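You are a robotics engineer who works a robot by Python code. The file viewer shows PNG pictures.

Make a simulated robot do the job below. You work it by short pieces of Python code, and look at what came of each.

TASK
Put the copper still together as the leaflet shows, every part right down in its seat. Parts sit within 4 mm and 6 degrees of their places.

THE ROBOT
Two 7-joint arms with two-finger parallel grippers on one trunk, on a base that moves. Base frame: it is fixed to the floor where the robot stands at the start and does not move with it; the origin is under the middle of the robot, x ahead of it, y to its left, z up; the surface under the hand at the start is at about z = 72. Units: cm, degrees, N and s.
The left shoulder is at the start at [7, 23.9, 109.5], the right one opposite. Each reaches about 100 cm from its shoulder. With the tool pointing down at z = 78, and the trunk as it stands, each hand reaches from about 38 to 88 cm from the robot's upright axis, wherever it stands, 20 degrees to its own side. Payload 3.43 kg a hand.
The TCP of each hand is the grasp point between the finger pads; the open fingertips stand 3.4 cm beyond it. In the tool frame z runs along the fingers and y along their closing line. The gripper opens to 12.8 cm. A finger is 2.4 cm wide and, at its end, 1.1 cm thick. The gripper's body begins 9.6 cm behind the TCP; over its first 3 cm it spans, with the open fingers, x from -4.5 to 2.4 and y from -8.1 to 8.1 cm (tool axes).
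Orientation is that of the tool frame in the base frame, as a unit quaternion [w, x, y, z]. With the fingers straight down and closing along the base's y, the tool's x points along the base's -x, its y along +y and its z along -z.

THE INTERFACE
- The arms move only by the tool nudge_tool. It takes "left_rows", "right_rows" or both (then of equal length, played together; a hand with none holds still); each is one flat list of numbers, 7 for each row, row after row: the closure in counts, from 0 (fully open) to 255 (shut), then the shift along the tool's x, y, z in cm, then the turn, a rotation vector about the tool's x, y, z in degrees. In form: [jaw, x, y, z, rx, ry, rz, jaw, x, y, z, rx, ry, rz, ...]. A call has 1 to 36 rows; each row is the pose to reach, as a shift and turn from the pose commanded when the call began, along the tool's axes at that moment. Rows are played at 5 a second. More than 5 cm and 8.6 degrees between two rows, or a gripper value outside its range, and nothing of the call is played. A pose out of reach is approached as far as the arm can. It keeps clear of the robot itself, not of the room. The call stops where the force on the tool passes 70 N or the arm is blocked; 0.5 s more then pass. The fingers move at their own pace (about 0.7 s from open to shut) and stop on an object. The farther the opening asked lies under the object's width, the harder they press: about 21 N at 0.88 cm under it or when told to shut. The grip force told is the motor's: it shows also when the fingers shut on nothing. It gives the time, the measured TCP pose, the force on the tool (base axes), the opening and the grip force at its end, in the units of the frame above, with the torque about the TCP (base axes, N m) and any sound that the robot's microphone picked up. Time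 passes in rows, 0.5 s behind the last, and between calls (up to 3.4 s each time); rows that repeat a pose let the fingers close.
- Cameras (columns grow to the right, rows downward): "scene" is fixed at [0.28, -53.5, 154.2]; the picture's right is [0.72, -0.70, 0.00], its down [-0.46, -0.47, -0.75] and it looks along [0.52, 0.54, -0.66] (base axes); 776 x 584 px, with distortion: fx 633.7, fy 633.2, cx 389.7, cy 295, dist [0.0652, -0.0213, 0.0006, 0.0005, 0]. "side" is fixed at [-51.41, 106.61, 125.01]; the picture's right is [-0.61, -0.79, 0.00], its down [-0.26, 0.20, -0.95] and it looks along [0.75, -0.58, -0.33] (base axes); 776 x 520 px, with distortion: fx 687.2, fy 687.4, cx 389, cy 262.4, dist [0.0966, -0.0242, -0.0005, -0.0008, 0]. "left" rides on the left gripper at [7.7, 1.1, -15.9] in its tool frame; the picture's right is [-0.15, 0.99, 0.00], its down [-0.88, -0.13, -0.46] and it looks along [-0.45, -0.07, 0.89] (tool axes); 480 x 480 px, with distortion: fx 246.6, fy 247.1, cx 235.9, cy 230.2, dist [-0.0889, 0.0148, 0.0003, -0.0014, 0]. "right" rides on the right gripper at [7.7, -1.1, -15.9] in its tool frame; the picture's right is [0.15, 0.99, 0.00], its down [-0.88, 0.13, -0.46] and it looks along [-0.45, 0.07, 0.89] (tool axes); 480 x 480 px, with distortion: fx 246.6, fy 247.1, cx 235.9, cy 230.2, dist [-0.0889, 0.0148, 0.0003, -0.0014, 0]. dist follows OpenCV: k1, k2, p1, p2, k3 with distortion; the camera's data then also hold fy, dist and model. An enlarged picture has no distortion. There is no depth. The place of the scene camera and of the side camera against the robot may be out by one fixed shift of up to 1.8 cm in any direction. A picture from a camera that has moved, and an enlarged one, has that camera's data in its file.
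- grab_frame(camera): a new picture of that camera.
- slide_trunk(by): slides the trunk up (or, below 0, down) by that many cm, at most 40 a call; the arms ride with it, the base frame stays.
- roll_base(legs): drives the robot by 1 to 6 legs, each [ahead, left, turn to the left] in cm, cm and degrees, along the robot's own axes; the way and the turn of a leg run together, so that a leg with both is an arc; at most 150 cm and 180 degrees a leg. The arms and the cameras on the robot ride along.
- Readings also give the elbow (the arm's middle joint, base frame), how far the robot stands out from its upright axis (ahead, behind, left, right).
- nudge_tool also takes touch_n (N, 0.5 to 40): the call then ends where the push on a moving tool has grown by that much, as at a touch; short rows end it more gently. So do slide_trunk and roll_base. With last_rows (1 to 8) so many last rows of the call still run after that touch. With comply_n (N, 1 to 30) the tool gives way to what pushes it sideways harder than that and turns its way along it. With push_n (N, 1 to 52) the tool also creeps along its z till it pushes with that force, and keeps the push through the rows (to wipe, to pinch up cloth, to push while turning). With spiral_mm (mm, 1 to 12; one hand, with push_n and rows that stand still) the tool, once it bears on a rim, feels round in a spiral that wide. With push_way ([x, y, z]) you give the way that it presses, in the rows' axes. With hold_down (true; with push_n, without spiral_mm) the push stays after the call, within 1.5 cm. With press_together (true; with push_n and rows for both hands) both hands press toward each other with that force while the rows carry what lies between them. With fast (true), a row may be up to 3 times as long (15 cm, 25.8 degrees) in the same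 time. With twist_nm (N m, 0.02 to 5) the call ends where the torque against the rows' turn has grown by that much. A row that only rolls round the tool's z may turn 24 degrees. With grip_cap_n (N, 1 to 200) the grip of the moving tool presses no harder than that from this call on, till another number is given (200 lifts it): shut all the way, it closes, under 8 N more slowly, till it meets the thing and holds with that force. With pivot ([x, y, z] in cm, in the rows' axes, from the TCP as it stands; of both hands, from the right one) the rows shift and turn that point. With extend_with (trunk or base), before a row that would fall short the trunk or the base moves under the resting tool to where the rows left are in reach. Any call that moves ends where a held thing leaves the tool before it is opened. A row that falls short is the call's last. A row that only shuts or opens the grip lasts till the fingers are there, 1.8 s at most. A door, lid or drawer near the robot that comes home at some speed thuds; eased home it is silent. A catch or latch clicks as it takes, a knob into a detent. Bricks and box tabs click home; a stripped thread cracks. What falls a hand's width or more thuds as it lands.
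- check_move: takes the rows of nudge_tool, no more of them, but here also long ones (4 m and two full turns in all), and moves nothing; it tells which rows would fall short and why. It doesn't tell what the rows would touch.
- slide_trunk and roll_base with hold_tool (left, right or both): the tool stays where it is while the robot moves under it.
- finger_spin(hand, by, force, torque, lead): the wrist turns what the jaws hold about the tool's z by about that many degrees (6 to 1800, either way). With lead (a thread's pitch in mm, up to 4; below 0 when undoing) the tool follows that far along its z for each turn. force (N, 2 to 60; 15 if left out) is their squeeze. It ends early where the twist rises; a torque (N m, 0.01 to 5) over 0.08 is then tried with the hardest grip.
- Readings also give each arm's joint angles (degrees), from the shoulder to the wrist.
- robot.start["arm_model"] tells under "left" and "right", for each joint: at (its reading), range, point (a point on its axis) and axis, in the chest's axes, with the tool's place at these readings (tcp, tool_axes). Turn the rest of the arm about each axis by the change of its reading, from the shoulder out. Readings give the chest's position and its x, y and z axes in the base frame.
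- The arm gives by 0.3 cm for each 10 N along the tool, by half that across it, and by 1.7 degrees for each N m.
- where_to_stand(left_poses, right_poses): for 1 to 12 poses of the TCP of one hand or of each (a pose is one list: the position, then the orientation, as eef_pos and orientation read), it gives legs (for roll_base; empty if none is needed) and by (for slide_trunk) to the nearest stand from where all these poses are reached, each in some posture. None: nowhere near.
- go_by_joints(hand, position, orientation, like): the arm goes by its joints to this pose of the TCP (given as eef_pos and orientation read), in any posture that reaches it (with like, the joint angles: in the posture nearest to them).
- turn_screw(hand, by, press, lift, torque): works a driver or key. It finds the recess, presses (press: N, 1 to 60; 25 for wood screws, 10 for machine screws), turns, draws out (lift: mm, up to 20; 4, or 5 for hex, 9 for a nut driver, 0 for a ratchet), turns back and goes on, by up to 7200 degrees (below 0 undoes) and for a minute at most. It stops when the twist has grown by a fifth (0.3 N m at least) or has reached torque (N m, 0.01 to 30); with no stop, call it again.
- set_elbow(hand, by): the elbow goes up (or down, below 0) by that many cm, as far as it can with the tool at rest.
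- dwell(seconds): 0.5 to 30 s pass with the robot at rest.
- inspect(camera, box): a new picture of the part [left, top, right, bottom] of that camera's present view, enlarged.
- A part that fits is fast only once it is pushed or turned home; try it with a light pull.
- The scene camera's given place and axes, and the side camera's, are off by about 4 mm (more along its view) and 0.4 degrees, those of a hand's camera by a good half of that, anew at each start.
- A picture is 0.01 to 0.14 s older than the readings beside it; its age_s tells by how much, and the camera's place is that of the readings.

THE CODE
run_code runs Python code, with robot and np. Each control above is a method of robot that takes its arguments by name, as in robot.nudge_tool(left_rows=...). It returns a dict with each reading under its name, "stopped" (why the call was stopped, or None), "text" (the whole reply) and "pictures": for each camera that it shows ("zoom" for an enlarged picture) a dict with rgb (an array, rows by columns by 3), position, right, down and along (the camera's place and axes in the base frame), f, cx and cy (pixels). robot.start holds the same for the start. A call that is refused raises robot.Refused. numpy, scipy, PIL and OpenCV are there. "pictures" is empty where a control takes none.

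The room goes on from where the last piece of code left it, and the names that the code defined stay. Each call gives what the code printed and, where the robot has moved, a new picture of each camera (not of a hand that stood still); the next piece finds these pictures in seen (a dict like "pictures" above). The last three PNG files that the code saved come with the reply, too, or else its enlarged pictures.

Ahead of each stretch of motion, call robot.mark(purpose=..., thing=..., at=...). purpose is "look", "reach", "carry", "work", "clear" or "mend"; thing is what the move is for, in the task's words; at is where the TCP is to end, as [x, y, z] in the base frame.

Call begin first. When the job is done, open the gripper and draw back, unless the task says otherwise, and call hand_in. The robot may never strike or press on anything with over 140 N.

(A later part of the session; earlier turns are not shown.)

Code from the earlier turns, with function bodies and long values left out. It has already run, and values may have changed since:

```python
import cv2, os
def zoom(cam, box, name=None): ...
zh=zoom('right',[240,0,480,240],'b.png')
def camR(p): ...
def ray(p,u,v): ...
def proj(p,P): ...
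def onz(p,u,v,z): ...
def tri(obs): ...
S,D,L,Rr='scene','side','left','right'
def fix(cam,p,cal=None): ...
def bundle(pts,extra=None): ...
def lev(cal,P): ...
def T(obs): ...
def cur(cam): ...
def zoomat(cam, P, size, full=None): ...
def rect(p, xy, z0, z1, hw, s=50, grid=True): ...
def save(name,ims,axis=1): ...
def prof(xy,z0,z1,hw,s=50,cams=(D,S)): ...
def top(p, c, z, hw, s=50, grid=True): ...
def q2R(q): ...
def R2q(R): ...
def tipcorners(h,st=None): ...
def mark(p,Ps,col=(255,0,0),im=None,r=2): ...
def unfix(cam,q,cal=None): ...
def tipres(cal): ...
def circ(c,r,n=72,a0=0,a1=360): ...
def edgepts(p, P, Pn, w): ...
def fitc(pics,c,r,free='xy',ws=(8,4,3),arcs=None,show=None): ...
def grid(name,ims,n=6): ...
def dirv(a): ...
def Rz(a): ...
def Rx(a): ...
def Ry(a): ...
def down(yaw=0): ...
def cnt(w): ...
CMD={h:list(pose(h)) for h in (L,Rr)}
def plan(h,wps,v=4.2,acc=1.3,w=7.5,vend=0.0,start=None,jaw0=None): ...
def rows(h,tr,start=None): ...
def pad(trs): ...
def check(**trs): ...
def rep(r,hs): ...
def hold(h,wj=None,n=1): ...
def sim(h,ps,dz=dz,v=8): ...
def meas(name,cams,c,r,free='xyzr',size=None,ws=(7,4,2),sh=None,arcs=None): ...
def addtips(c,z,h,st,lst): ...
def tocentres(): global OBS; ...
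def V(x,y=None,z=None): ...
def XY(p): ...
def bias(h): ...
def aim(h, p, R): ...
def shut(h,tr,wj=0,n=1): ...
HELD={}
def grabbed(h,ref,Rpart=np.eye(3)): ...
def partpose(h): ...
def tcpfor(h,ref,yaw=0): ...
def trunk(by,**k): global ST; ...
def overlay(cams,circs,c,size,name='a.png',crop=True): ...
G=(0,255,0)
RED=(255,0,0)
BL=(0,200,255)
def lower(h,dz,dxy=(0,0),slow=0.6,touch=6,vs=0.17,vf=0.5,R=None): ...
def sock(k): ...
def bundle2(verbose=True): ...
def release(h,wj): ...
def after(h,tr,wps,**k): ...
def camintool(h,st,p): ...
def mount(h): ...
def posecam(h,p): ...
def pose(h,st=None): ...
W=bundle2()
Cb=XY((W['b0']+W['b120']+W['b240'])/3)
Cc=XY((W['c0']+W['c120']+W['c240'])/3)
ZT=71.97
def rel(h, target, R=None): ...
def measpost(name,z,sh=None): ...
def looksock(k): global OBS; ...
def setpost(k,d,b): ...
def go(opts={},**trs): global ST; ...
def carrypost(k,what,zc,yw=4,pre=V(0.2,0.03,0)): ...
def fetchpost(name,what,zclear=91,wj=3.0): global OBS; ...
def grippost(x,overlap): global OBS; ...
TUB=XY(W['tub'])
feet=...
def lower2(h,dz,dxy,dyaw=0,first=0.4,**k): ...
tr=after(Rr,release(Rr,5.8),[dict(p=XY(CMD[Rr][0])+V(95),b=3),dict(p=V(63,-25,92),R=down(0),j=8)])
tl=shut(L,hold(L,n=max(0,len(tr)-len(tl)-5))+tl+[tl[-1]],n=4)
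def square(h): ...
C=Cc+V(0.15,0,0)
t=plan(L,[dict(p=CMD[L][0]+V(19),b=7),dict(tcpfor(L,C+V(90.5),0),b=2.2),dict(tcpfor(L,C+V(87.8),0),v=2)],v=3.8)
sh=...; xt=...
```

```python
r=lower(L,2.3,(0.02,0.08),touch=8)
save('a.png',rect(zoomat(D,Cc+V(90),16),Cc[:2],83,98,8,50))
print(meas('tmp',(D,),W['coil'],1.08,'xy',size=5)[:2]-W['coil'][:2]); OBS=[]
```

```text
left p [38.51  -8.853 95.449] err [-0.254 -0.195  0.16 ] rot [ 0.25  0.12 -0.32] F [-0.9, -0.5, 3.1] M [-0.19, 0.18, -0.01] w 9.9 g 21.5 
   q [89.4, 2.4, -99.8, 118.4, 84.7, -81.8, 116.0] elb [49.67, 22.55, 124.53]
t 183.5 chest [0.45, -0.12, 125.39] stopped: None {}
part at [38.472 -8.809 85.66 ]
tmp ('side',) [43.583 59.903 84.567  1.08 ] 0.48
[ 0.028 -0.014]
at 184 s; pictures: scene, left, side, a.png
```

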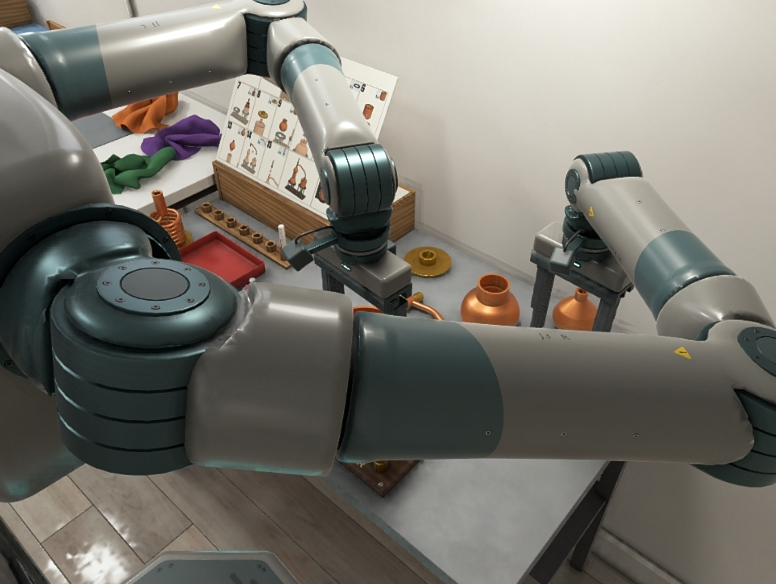

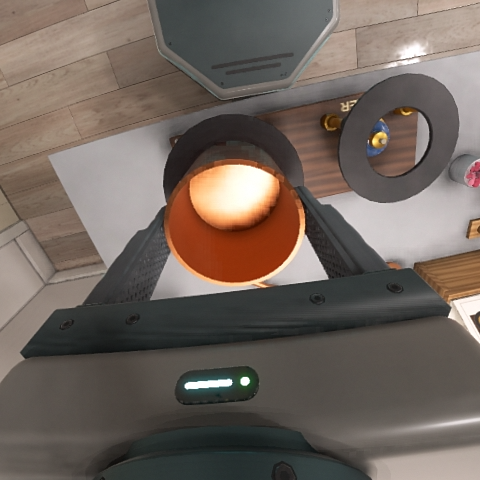

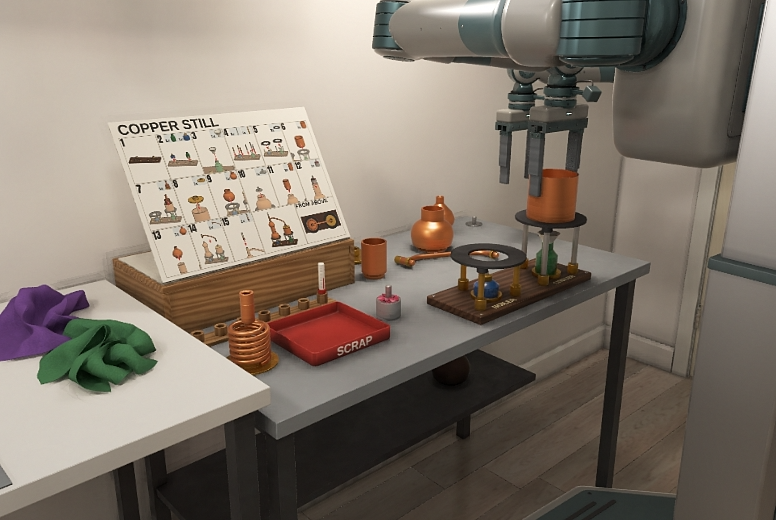

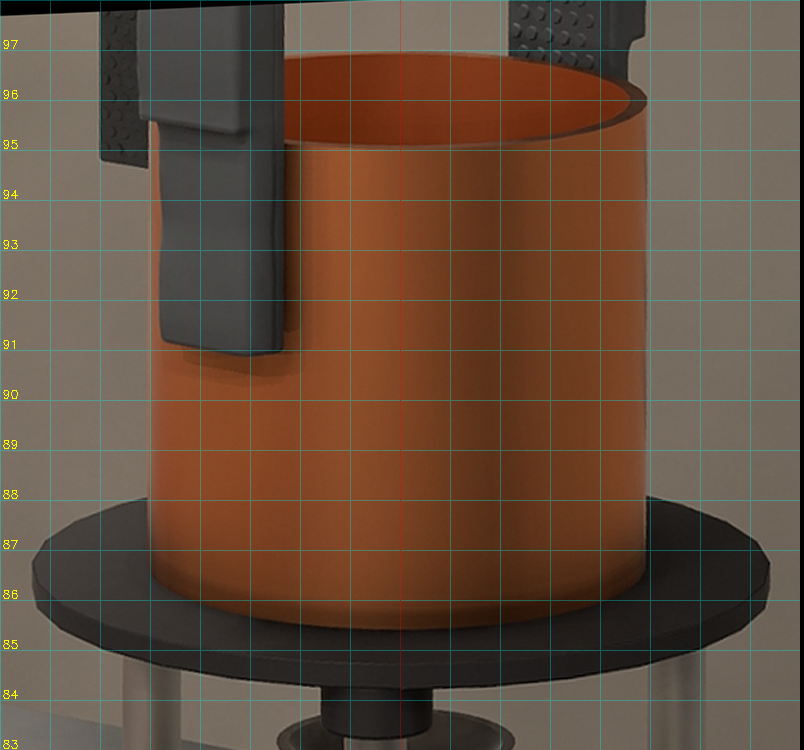

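```python
COIL=XY(W['coil'])
t=after(L,release(L,12.2),[dict(p=XY(CMD[L][0])+V(102.5),b=2.5),dict(p=V(43,12,101),b=8),dict(p=COIL+V(0.15,-2,93),R=down(0),j=4.6,b=4),dict(p=COIL+V(0.15,0,89.2),v=2.5)])
if 'every row' in check(left=t)['text']:
    robot.mark(purpose='reach',thing='coil',at=list(COIL+V(84.5)))
    r=go(left=t); sh=[]
    xc=meas('tmp',(L,),W['coil'],1.08,'xy',size=5,sh=sh,ws=(20,8,4))
    xtb=meas('tmp',(D,),Cc+V(96.05),4.62,'xy',size=12,sh=sh,ws=(8,4,3)); OBS=[]; grid('c.png',sh)
```

```text
24 rows: every row is in reach
left p [43.72  59.925 89.456] err [0.015 0.008 0.256] rot [ 0.45 -0.18 -0.07] F [-0.1, 1.1, -0.5] M [-0.02, -0.02, -0.02] w 4.67 g 0.1 
   q [82.0, 87.3, -101.3, 104.6, 84.0, -71.3, 18.3] elb [12.07, 66.59, 124.27]
t 190.2 chest [0.46, 0.07, 125.76] stopped: None {}
tmp ('left',) [43.494 60.009 84.567  1.08 ] 0.57
tmp ('side',) [38.624 -8.697 96.05   4.62 ] 0.23
at 190 s; pictures: scene, left, side, c.png
```

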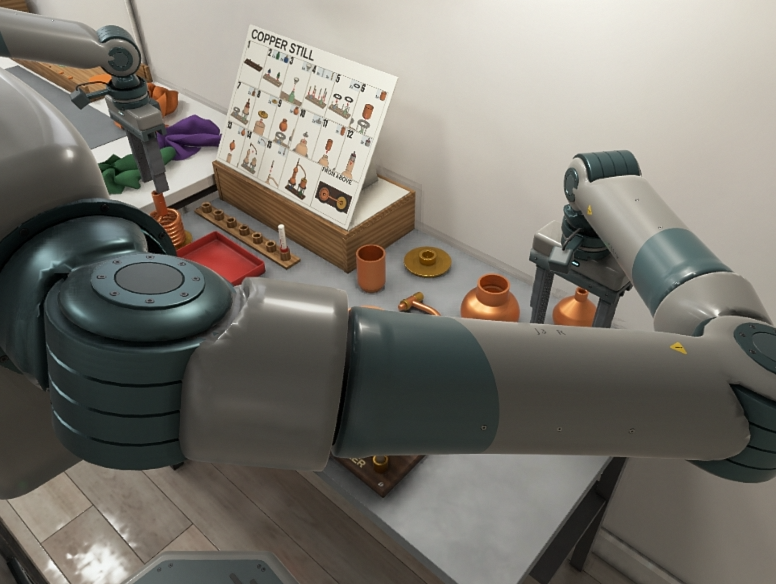

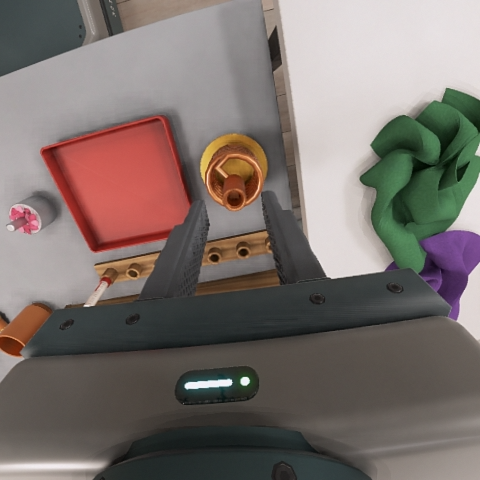

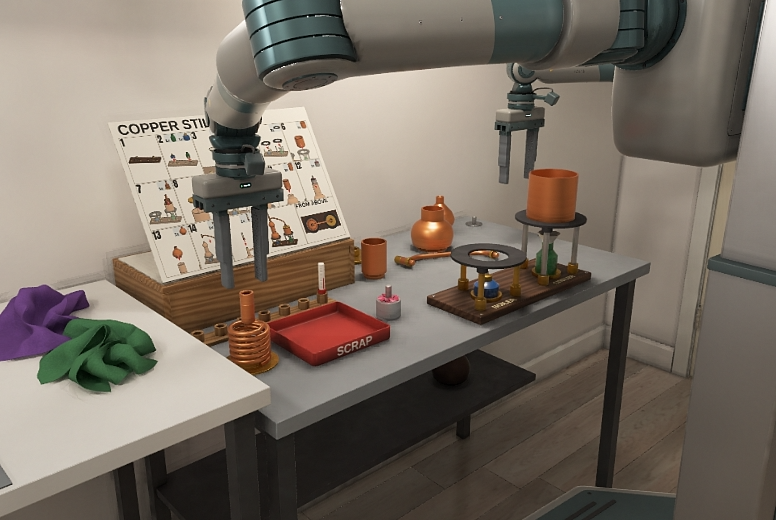

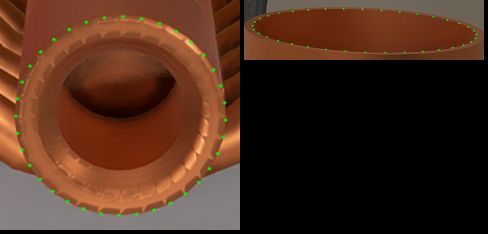

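```python
z1=zoom(S,[228,85,268,125]); z2=zoom(D,[140,180,190,228])
save('a.png',[z1['rgb'],z2['rgb']]); save('b.png',[zoomat(L,COIL+V(79),14)['rgb'],zoomat(S,COIL+V(79),16)['rgb']])
```

```text
at 190 s; pictures: a.png, b.png
```

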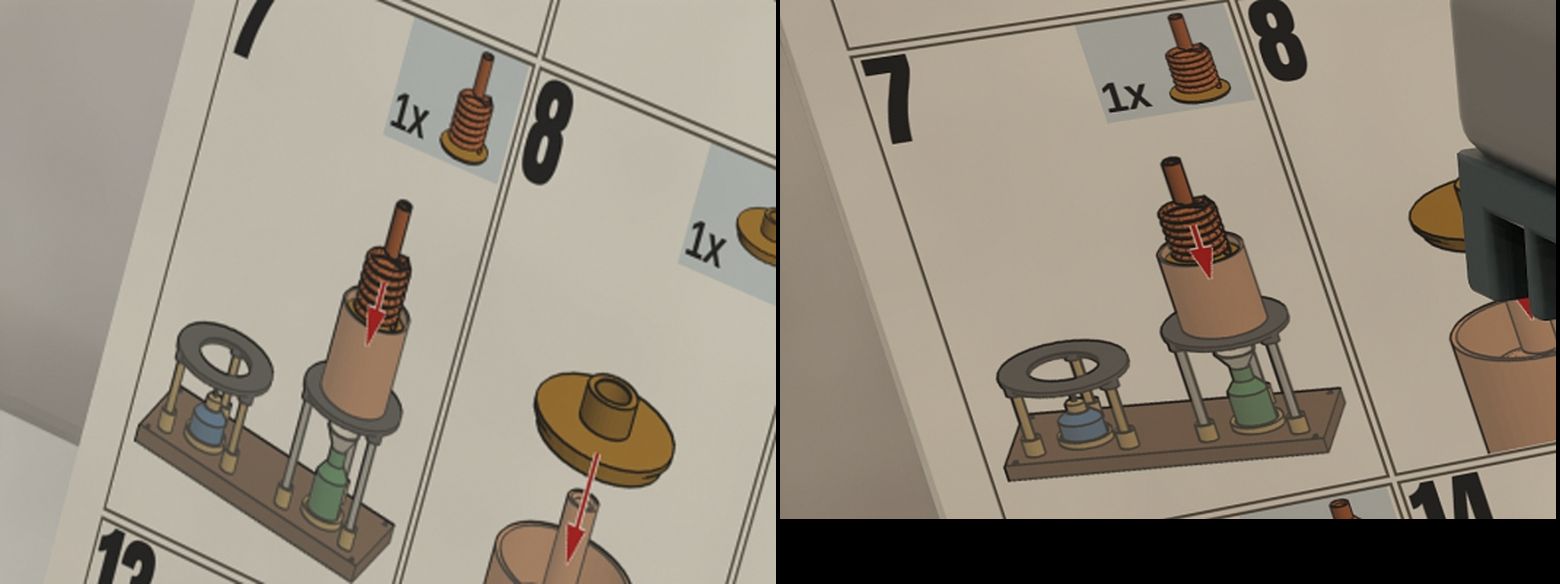

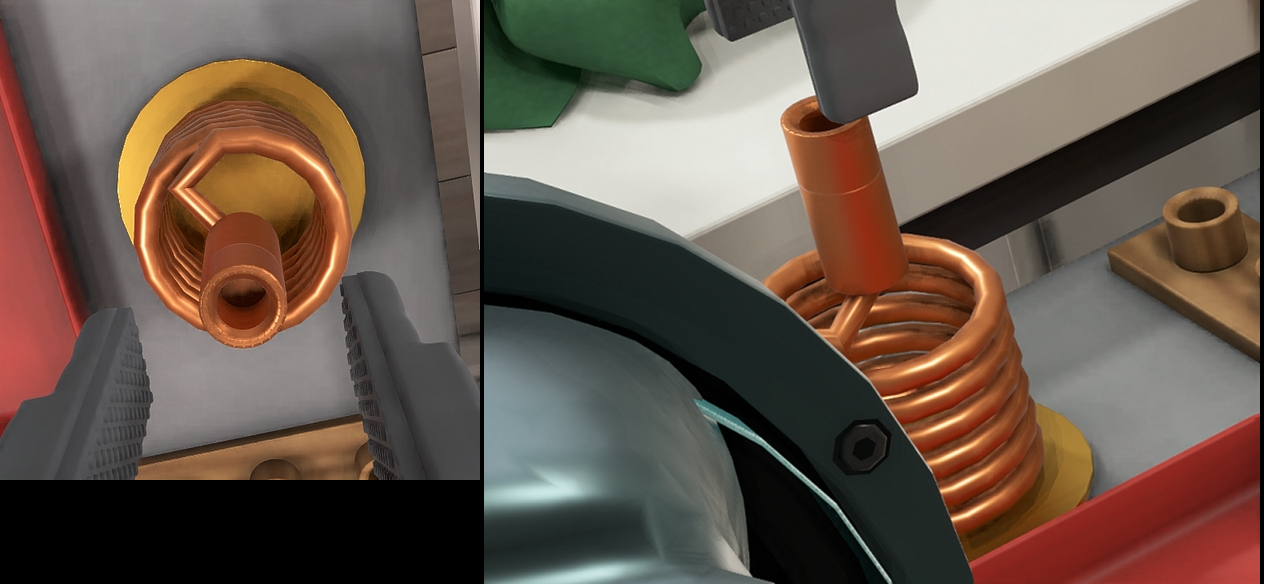

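```python
t=plan(L,[dict(rel(L,XY(xc)+V(84.45),down(0)),v=2)],acc=0.7)
r=go(left=shut(L,t+[t[-1]])); sh=[]
xc=meas('tmp',(L,),xc[:3],1.08,'xy',size=5,sh=sh,ws=(20,8,4)); xd=meas('tmp',(L,),XY(xc)+V(72.3),4.5,'xy',size=12,sh=sh,ws=(8,4,3),arcs=[(110,250)]); OBS=[]
grabbed(L,XY(xc)+V(ZT)); square(L)
C=Cc+V(0.15,0.1,0)
t=plan(L,[dict(p=CMD[L][0]+V(14),b=10),dict(tcpfor(L,V(46,16,99.5),0),b=14),dict(tcpfor(L,C+V(99.5),0),b=2),dict(tcpfor(L,C+V(97.0),0),v=2)],v=3.8,acc=1.0)
print(np.array([p+R@HELD[L][0] for p,R,j in t]))
if 1.9<r['left_gripper_width']<2.3 and 'every row' in check(left=t)['text']:
    robot.mark(purpose='carry',thing='coil',at=list(tcpfor(L,C+V(86),0)['p']))
    r=go(left=t); b,Rp=partpose(L); print(b)
    xd=meas('tmp',(L,),b+V(0.3),4.5,'xy',size=12,sh=sh,ws=(8,4,3),arcs=[(110,250)]); OBS=[]
    save('a.png',[rect(zoomat(D,Cc+V(97),9),Cc[:2],93,101,6,70),zoomat(L,Cc+V(97),12)['rgb']])
grid('c.png',sh)
```

```text
left p [43.55  60.094 84.599] err [0.071 0.094 0.405] rot [ 0.33 -0.08 -0.17] F [1.0, 1.6, 1.0] M [0.04, 0.0, 0.01] w 2.14 g 21.4 
   q [76.8, 84.9, -103.5, 101.4, 83.2, -64.1, 18.0] elb [13.68, 66.46, 123.09]
t 192.2 chest [0.46, 0.06, 125.76] stopped: None {}
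tmp ('left',) [43.473 60.108 84.567  1.08 ] 0.52
tmp ('left',) [43.513 60.138 72.3    4.5  ] 0.26
held [ 0.055  0.04  12.629]
tilt about y at the grip 0.1
[[43.384 59.902 72.037]
 [43.384 59.902 73.451]
 [43.384 59.9   75.806]
 [43.401 59.605 78.885]
 [43.457 58.662 81.881]
 [43.552 57.072 84.401]
 [43.685 54.836 86.446]
 [43.857 51.954 88.015]
 [44.062 48.519 89.178]
 [44.271 45.015 90.29 ]
 [44.48  41.511 91.402]
 [44.688 38.007 92.515]
 [44.897 34.504 93.627]
 [45.106 31.    94.739]
 [45.311 27.496 95.848]
 [45.394 23.988 96.848]
 [45.297 20.476 97.689]
 [45.019 16.958 98.37 ]
 [44.562 13.436 98.891]
 [43.925  9.909 99.252]
 [43.107  6.377 99.454]
 [42.115  2.84  99.5  ]
 [41.07  -0.699 99.5  ]
 [40.03  -4.224 99.5  ]
 [39.171 -7.131 99.474]
 [38.795 -8.408 98.645]
 [38.727 -8.638 97.471]
 [38.727 -8.638 97.   ]]
28 rows: every row is in reach
left p [ 38.291  -8.814 109.428] err [-0.49  -0.177 -0.201] rot [ 0.42 -0.05 -0.08] F [-1.0, -0.5, -2.4] M [-0.03, 0.0, 0.0] w 2.14 g 20.8 
   q [101.5, 3.2, -88.0, 118.2, 101.2, -87.3, 114.7] elb [49.02, 23.18, 134.33]
t 199.3 chest [0.55, -0.06, 125.76] stopped: None {}
[38.247 -8.721 96.8  ]
tmp ('left',) [38.314 -8.678 97.1    4.5  ] 0.26
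at 199 s; pictures: scene, left, side, a.png, c.png
```

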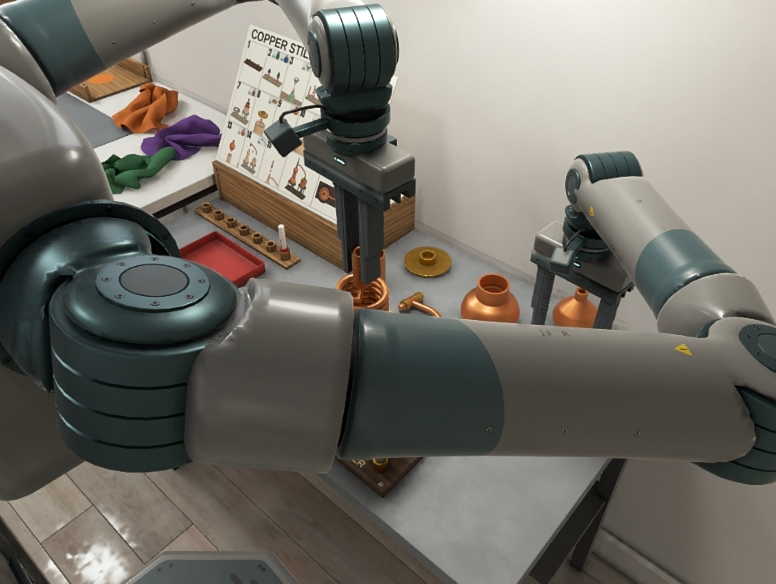

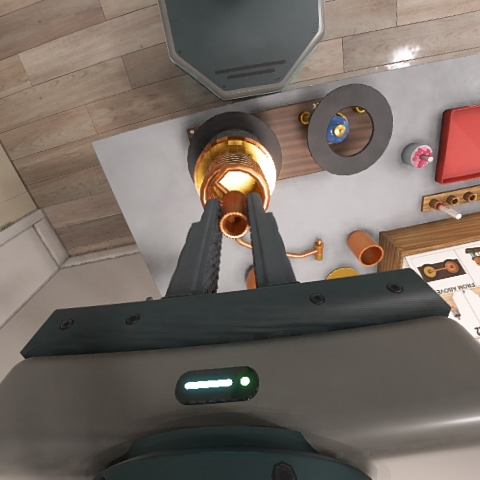

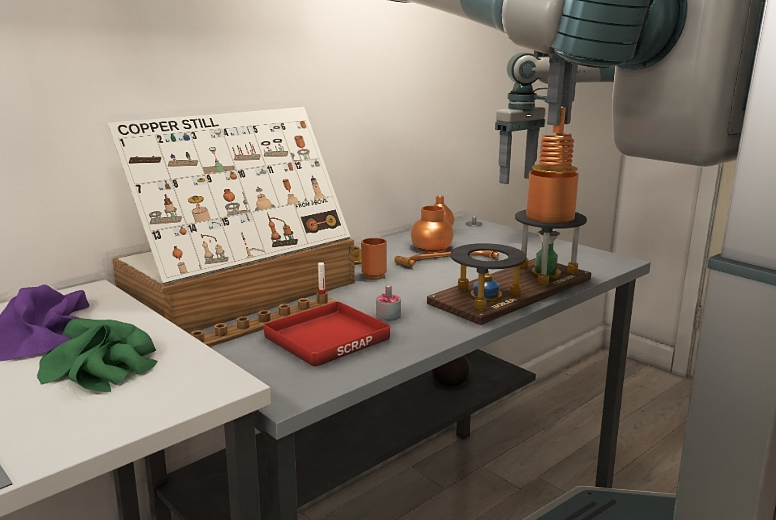

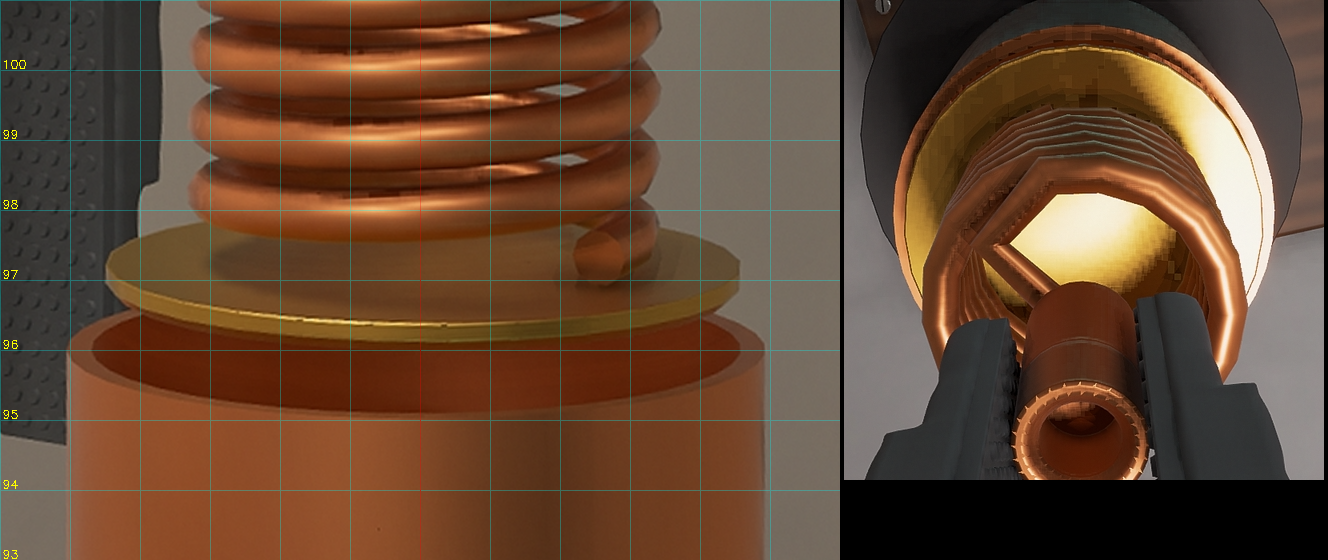

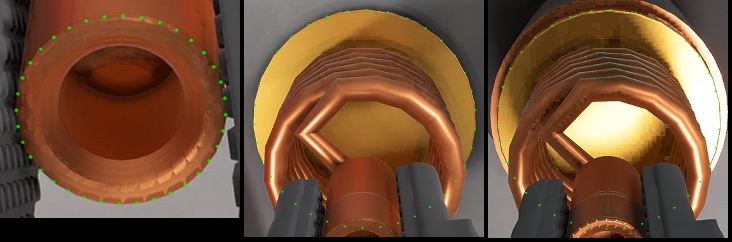

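```python
p=zoomat(L,Cc+V(-1.5,0,96.5),11); sh=[]
xd,e=fitc([p],V(38.3,-8.68,97.15),4.52,'xy',ws=(5,3,2),arcs=[(80,280)]); print(xd,e)
xo,e=fitc([p],V(38.5,-8.75,96.05),4.97,'xy',ws=(6,3,2),arcs=[(80,280)]); print(xo,e, xo[:2]-xd[:2])
im=mark(p,circ(xd[:3],4.52,60),RED,r=1); im=mark(p,circ(xo[:3],4.97,60),G,im,1); im=mark(p,circ(xo[:3],4.62,60),BL,im,1)
save('a.png',cv2.resize(im,None,fx=2,fy=2,interpolation=cv2.INTER_CUBIC))
```

```text
[38.336 -8.678 97.15   4.52 ] 0.47
[38.401 -8.665 96.05   4.97 ] 0.24 [0.066 0.014]
at 199 s; pictures: a.png
```

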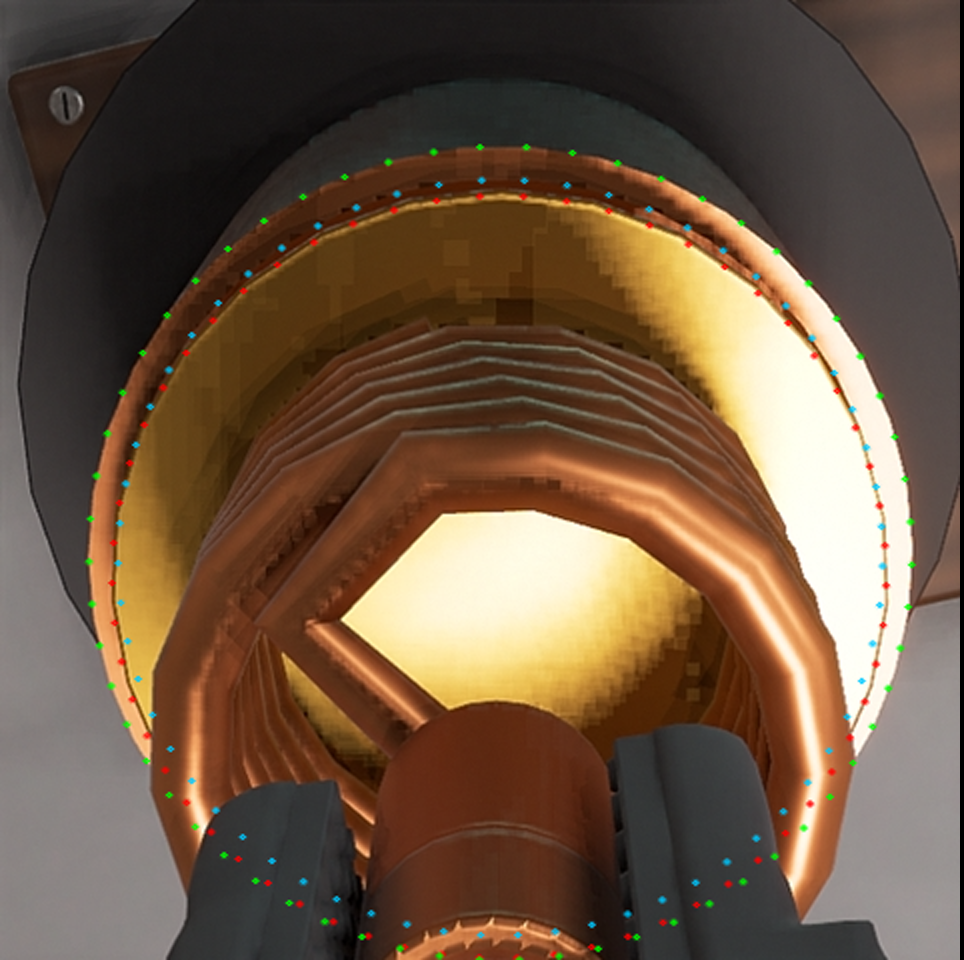

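```python
pz=fix(Rr,zh); best=[]
for zf in np.arange(72.2,74.2,0.1):
    e,n,ok=edgepts(pz,circ(TUB+V(zf),4.62,40,10,120),circ(TUB+V(zf),4.62,40,11,121),12)
    best.append((round(float(np.median(np.abs(((proj(pz,circ(TUB+V(zf),4.62,40,10,120))-e)*n).sum(1))))),2),round(zf,1)))
print(sorted(best)[:4]); zfl=sorted(best)[0][1]-82.48+96.05; print(zfl)
save('b.png',mark(pz,circ(TUB+V(sorted(best)[0][1]),4.62,60),G,r=1))
p0,Rc=CMD[L]; dz=96.85-zfl
if 86<zfl<87.8:
    t=plan(L,[dict(p=p0+V(0.07,0.02,-0.4),v=0.3,b=0.2),dict(p=p0+V(0.05,0.02,-1.5),v=0.3,b=0.01),dict(p=p0+V(-0.1,0,-dz+0.7),v=0.5,b=0.01),dict(p=p0+V(-0.1,0,-dz-0.5),v=0.17)],acc=0.4,vend=0.12); print(len(t))
    r=go(dict(touch_n=7),left=t); print(partpose(L)[0])
    save('a.png',[rect(zoomat(D,Cc+V(97),9),Cc[:2],93,101,6,70),zoomat(L,Cc+V(94),14)['rgb']])
```

```text
Traceback (most recent call last):
  File "code75", line 5
    best.append((round(float(np.median(np.abs(((proj(pz,circ(TUB+V(zf),4.62,40,10,120))-e)*n).sum(1))))),2),round(zf,1)))
                                                                                                                        ^
SyntaxError: unmatched ')'
at 199 s; pictures: none, as the robot has not moved
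```

```python
pz=fix(Rr,zh); best=[]
for zf in np.arange(72.2,74.2,0.1):
    P=circ(TUB+V(zf),4.62,40,10,120)
    e,n,ok=edgepts(pz,P,circ(TUB+V(zf),4.62,40,11,121),12)
    dd=np.abs(((proj(pz,P)-e)*n).sum(1))
    best.append((round(float(np.median(dd)),2),round(zf,1)))
print(sorted(best)[:4]); zfl=sorted(best)[0][1]-82.48+96.05; print(zfl)
save('b.png',mark(pz,circ(TUB+V(sorted(best)[0][1]),4.62,60),G,r=1))
p0,Rc=CMD[L]; dz=96.85-zfl
if 86<zfl<87.8:
    t=plan(L,[dict(p=p0+V(0.07,0.02,-0.4),v=0.3,b=0.2),dict(p=p0+V(0.05,0.02,-1.5),v=0.3,b=0.01),dict(p=p0+V(-0.1,0,-dz+0.7),v=0.5,b=0.01),dict(p=p0+V(-0.1,0,-dz-0.5),v=0.17)],acc=0.4,vend=0.12); print(len(t))
    r=go(dict(touch_n=7),left=t); print(partpose(L)[0])
    save('a.png',[rect(zoomat(D,Cc+V(97),9),Cc[:2],93,101,6,70),zoomat(L,Cc+V(94),14)['rgb']])
```

```text
[(0.25, np.float64(73.4)), (0.38, np.float64(73.3)), (0.75, np.float64(73.5)), (1.0, np.float64(73.2))]
86.97
29
left p [38.408 -8.838 99.787] err [-0.274 -0.2    0.   ] rot [ 0.33 -0.1   0.01] F [0.1, 0.4, 0.6] M [-0.08, -0.01, 0.02] w 2.14 g 20.9 
   q [93.3, 2.5, -96.5, 119.3, 89.6, -83.2, 116.5] elb [49.82, 22.57, 127.64]
t 205.4 chest [0.55, -0.08, 125.75] stopped: stopped in row 28 (left hand): the force on the tool changed by as much as was asked; the commanded pose now lies on the row's line, as far along as the tool got {}
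[38.375 -8.766 87.158]
at 206 s; pictures: scene, left, side, b.png, a.png
```

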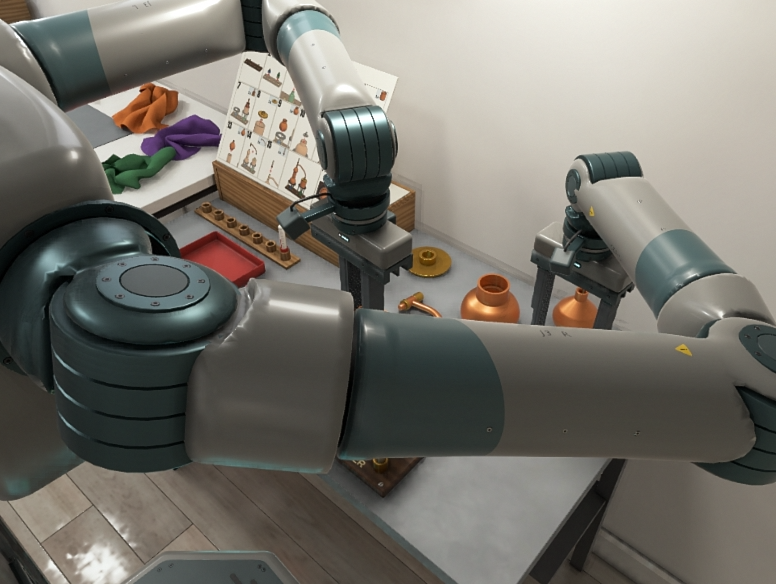

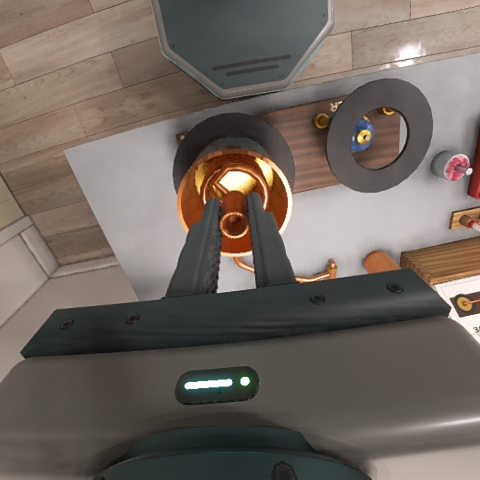

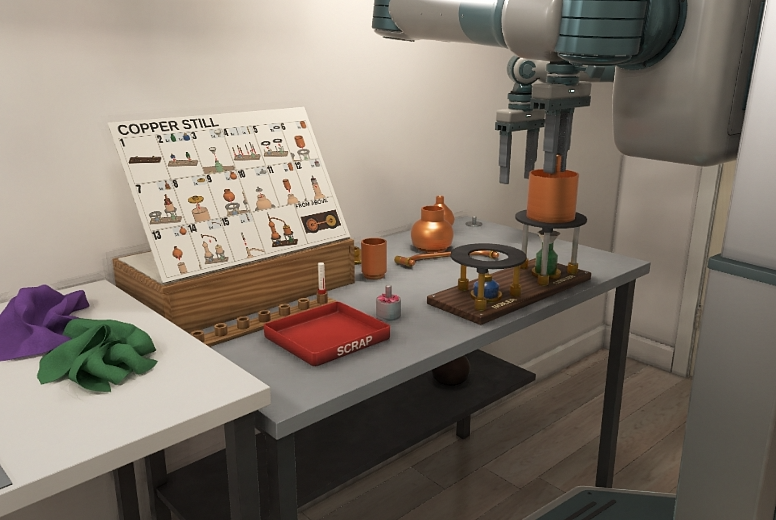

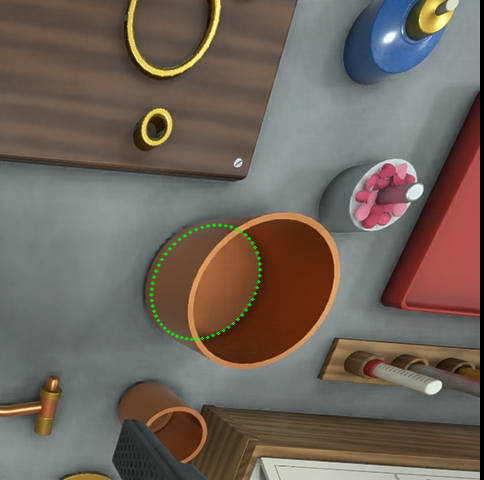

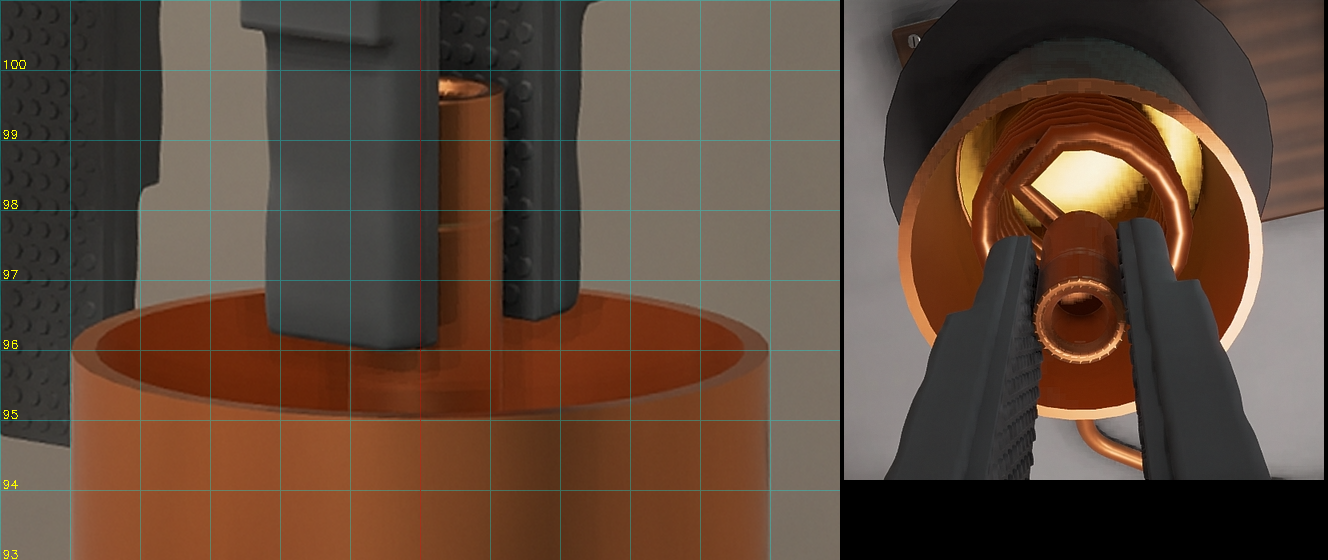

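```python
LID=XY(W['lid']); print(meas('tmp',(S,),W['lid'],1.79,'xy',size=6)[:2]-LID[:2]); OBS=[]
w=[dict(p=XY(CMD[L][0])+V(106),b=2.5),dict(p=V(58,4,101),j=6.0,b=12),dict(p=LID+V(-1,-0.5,87),b=5),dict(p=LID+V(0.15,0,79.5),v=2.5)]
t=after(L,release(L,4.4),w)
check(left=after(L,t,[dict(p=LID+V(0.3,0,76.3))]))
```

```text
tmp ('scene',) [77.844 15.315 74.615  1.79 ] 0.48
[0.001 0.003]
25 rows: every row is in reach
at 206 s; pictures: scene, side, 670_zoom.png
```

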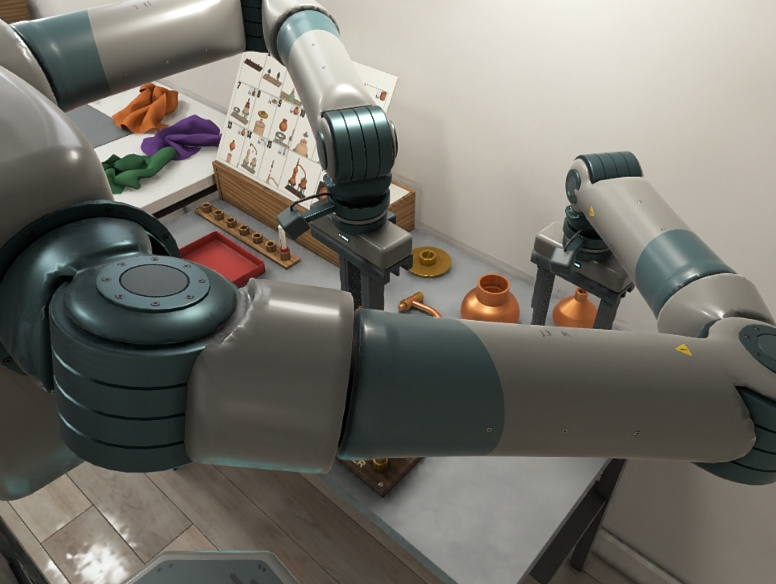

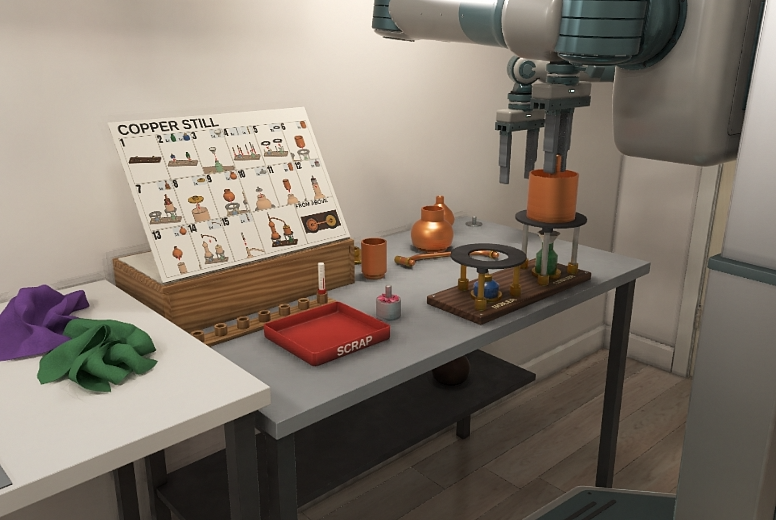

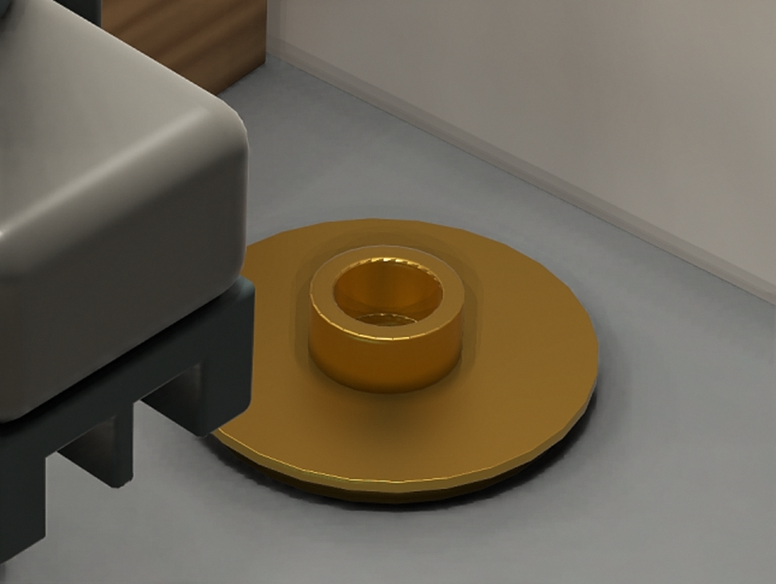

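```python
sh=[]; xl=meas('tmp',(S,),LID+V(73.0),4.96,'zr',size=12,sh=sh,ws=(8,4,3),arcs=[(-110,80)]); OBS=[]
robot.mark(purpose='reach',thing='cooler lid',at=list(LID+V(76.6)))
r=go(left=t)
xh=meas('tmp',(L,),W['lid'],1.79,'xy',size=6,sh=sh,ws=(16,8,4)); xk=meas('tmp',(D,),Cc+V(99.7),1.08,'xyz',size=5,sh=sh); OBS=[]; grid('c.png',sh)
```

```text
tmp ('scene',) [77.843 15.313 73.015  4.974] 0.28
left p [77.925 15.246 79.862] err [-0.068 -0.066  0.362] rot [0.27 0.02 0.02] F [-0.3, 0.2, 0.5] M [0.02, -0.02, -0.04] w 6.08 g 0.1 
   q [74.6, 10.4, -96.4, 39.3, 86.9, -72.4, 30.1] elb [47.71, 28.59, 113.81]
t 211.3 chest [0.72, -0.09, 125.73] stopped: None {}
tmp ('left',) [77.855 15.318 74.615  1.79 ] 1.05
tmp ('side',) [ 41.122 -11.952  99.021   1.08 ] 0.39
at 211 s; pictures: scene, left, side, c.png
```

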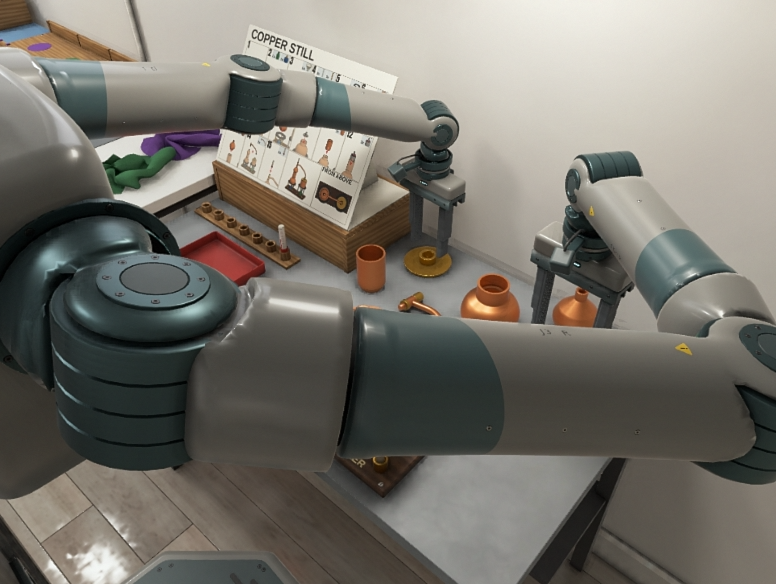

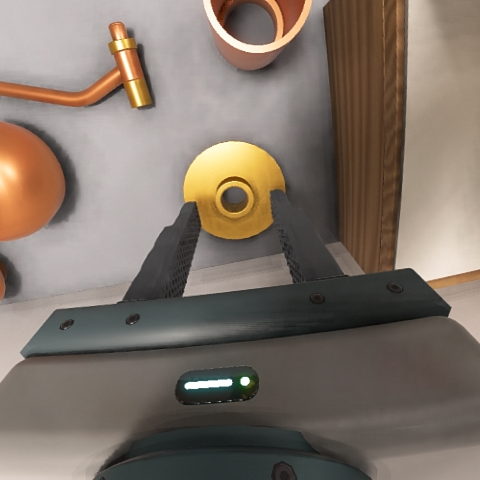

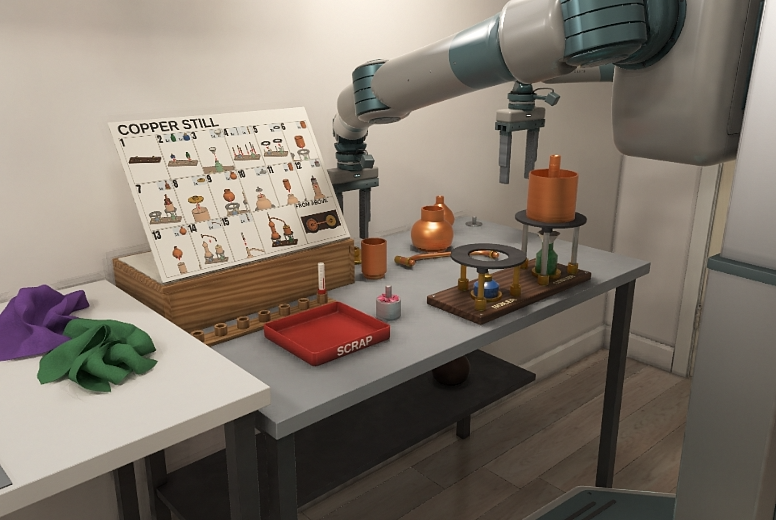

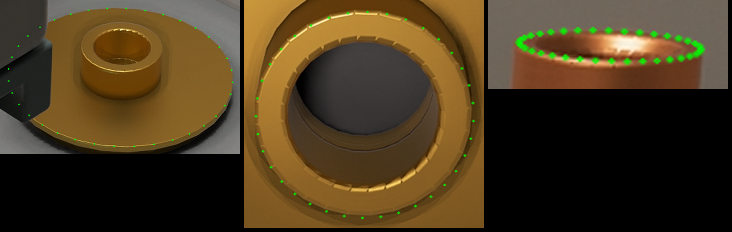

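```python
t=plan(L,[dict(rel(L,XY(xh)+V(76.65),down(0)),v=1.5)],acc=0.6)
r=go(left=shut(L,t+[t[-1]])); sh=[]
xh=meas('tmp',(L,),xh[:3],1.79,'xy',size=6,sh=sh,ws=(16,8,4)); xp=meas('tmp',(L,),XY(xh)+V(73.0),4.97,'xy',size=13,sh=sh,ws=(8,4,3),arcs=[(110,250)]); OBS=[]
grabbed(L,XY(xp)+V(ZT)); square(L)
C=Cc+V(0.2,0.1,0)
t=plan(L,[dict(p=CMD[L][0]+V(-1,-1,14),b=8),dict(tcpfor(L,V(54,1,102.5),0),b=10),dict(tcpfor(L,C+V(103),0),b=2),dict(tcpfor(L,C+V(100.7),0),v=2)],v=3.8,acc=1.0)
print(np.array([p+R@HELD[L][0] for p,R,j in t]))
if 3.3<r['left_gripper_width']<3.7 and 'every row' in check(left=t)['text']:
    robot.mark(purpose='carry',thing='cooler lid',at=list(tcpfor(L,C+V(95.45),0)['p']))
    r=go(left=t); b,Rp=partpose(L); print(b)
    xp=meas('tmp',(L,),b+V(1.03),4.97,'xy',size=13,sh=sh,ws=(8,4,3),arcs=[(110,250)]); OBS=[]
    save('a.png',[rect(zoomat(D,Cc+V(99.5),10),Cc[:2],95,104,6,70),zoomat(L,Cc+V(101),14)['rgb']])
grid('c.png',sh)
```

```text
left p [77.846 15.278 76.517] err [-0.076 -0.106  0.229] rot [0.57 0.   0.05] F [-0.5, 0.5, 0.3] M [0.03, -0.06, 0.03] w 3.5 g 21.7 
   q [71.7, 8.0, -95.6, 33.5, 86.2, -70.2, 26.9] elb [47.63, 26.54, 111.89]
t 213.3 chest [0.72, -0.1, 125.72] stopped: None {}
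tmp ('left',) [77.813 15.324 74.615  1.79 ] 0.59
tmp ('left',) [77.898 15.333 73.     4.97 ] 0.38
held [-0.05   0.03   4.547]
tilt about y at the grip -0.02
[[ 77.941  15.33   72.202]
 [ 77.842  15.231  73.587]
 [ 77.677  15.066  75.896]
 [ 77.409  14.815  79.099]
 [ 76.668  14.297  82.405]
 [ 75.375  13.483  85.325]
 [ 73.529  12.372  87.857]
 [ 71.131  10.964  90.003]
 [ 68.455   9.408  91.955]
 [ 65.779   7.851  93.908]
 [ 63.103   6.295  95.86 ]
 [ 60.427   4.738  97.811]
 [ 57.704   3.136  99.552]
 [ 54.896   1.453 100.918]
 [ 52.004  -0.312 101.908]
 [ 49.027  -2.159 102.522]
 [ 45.967  -4.085 102.764]
 [ 42.879  -6.04  102.865]
 [ 40.264  -7.696 102.944]
 [ 39.032  -8.476 102.245]
 [ 38.779  -8.636 101.161]
 [ 38.777  -8.638 100.7  ]]
22 rows: every row is in reach
left p [ 38.28   -8.718 105.308] err [-0.446 -0.08   0.061] rot [ 0.37 -0.11 -0.08] F [0.1, 0.4, -1.2] M [0.03, -0.01, -0.02] w 3.5 g 20.9 
   q [98.9, 3.0, -92.1, 119.3, 96.8, -84.7, 115.7] elb [49.55, 22.93, 132.15]
t 218.9 chest [0.59, -0.17, 125.55] stopped: None {}
[ 38.34   -8.689 100.762]
tmp ('left',) [ 38.353  -8.686 101.792   4.97 ] 0.49
at 219 s; pictures: scene, left, side, a.png, c.png
```

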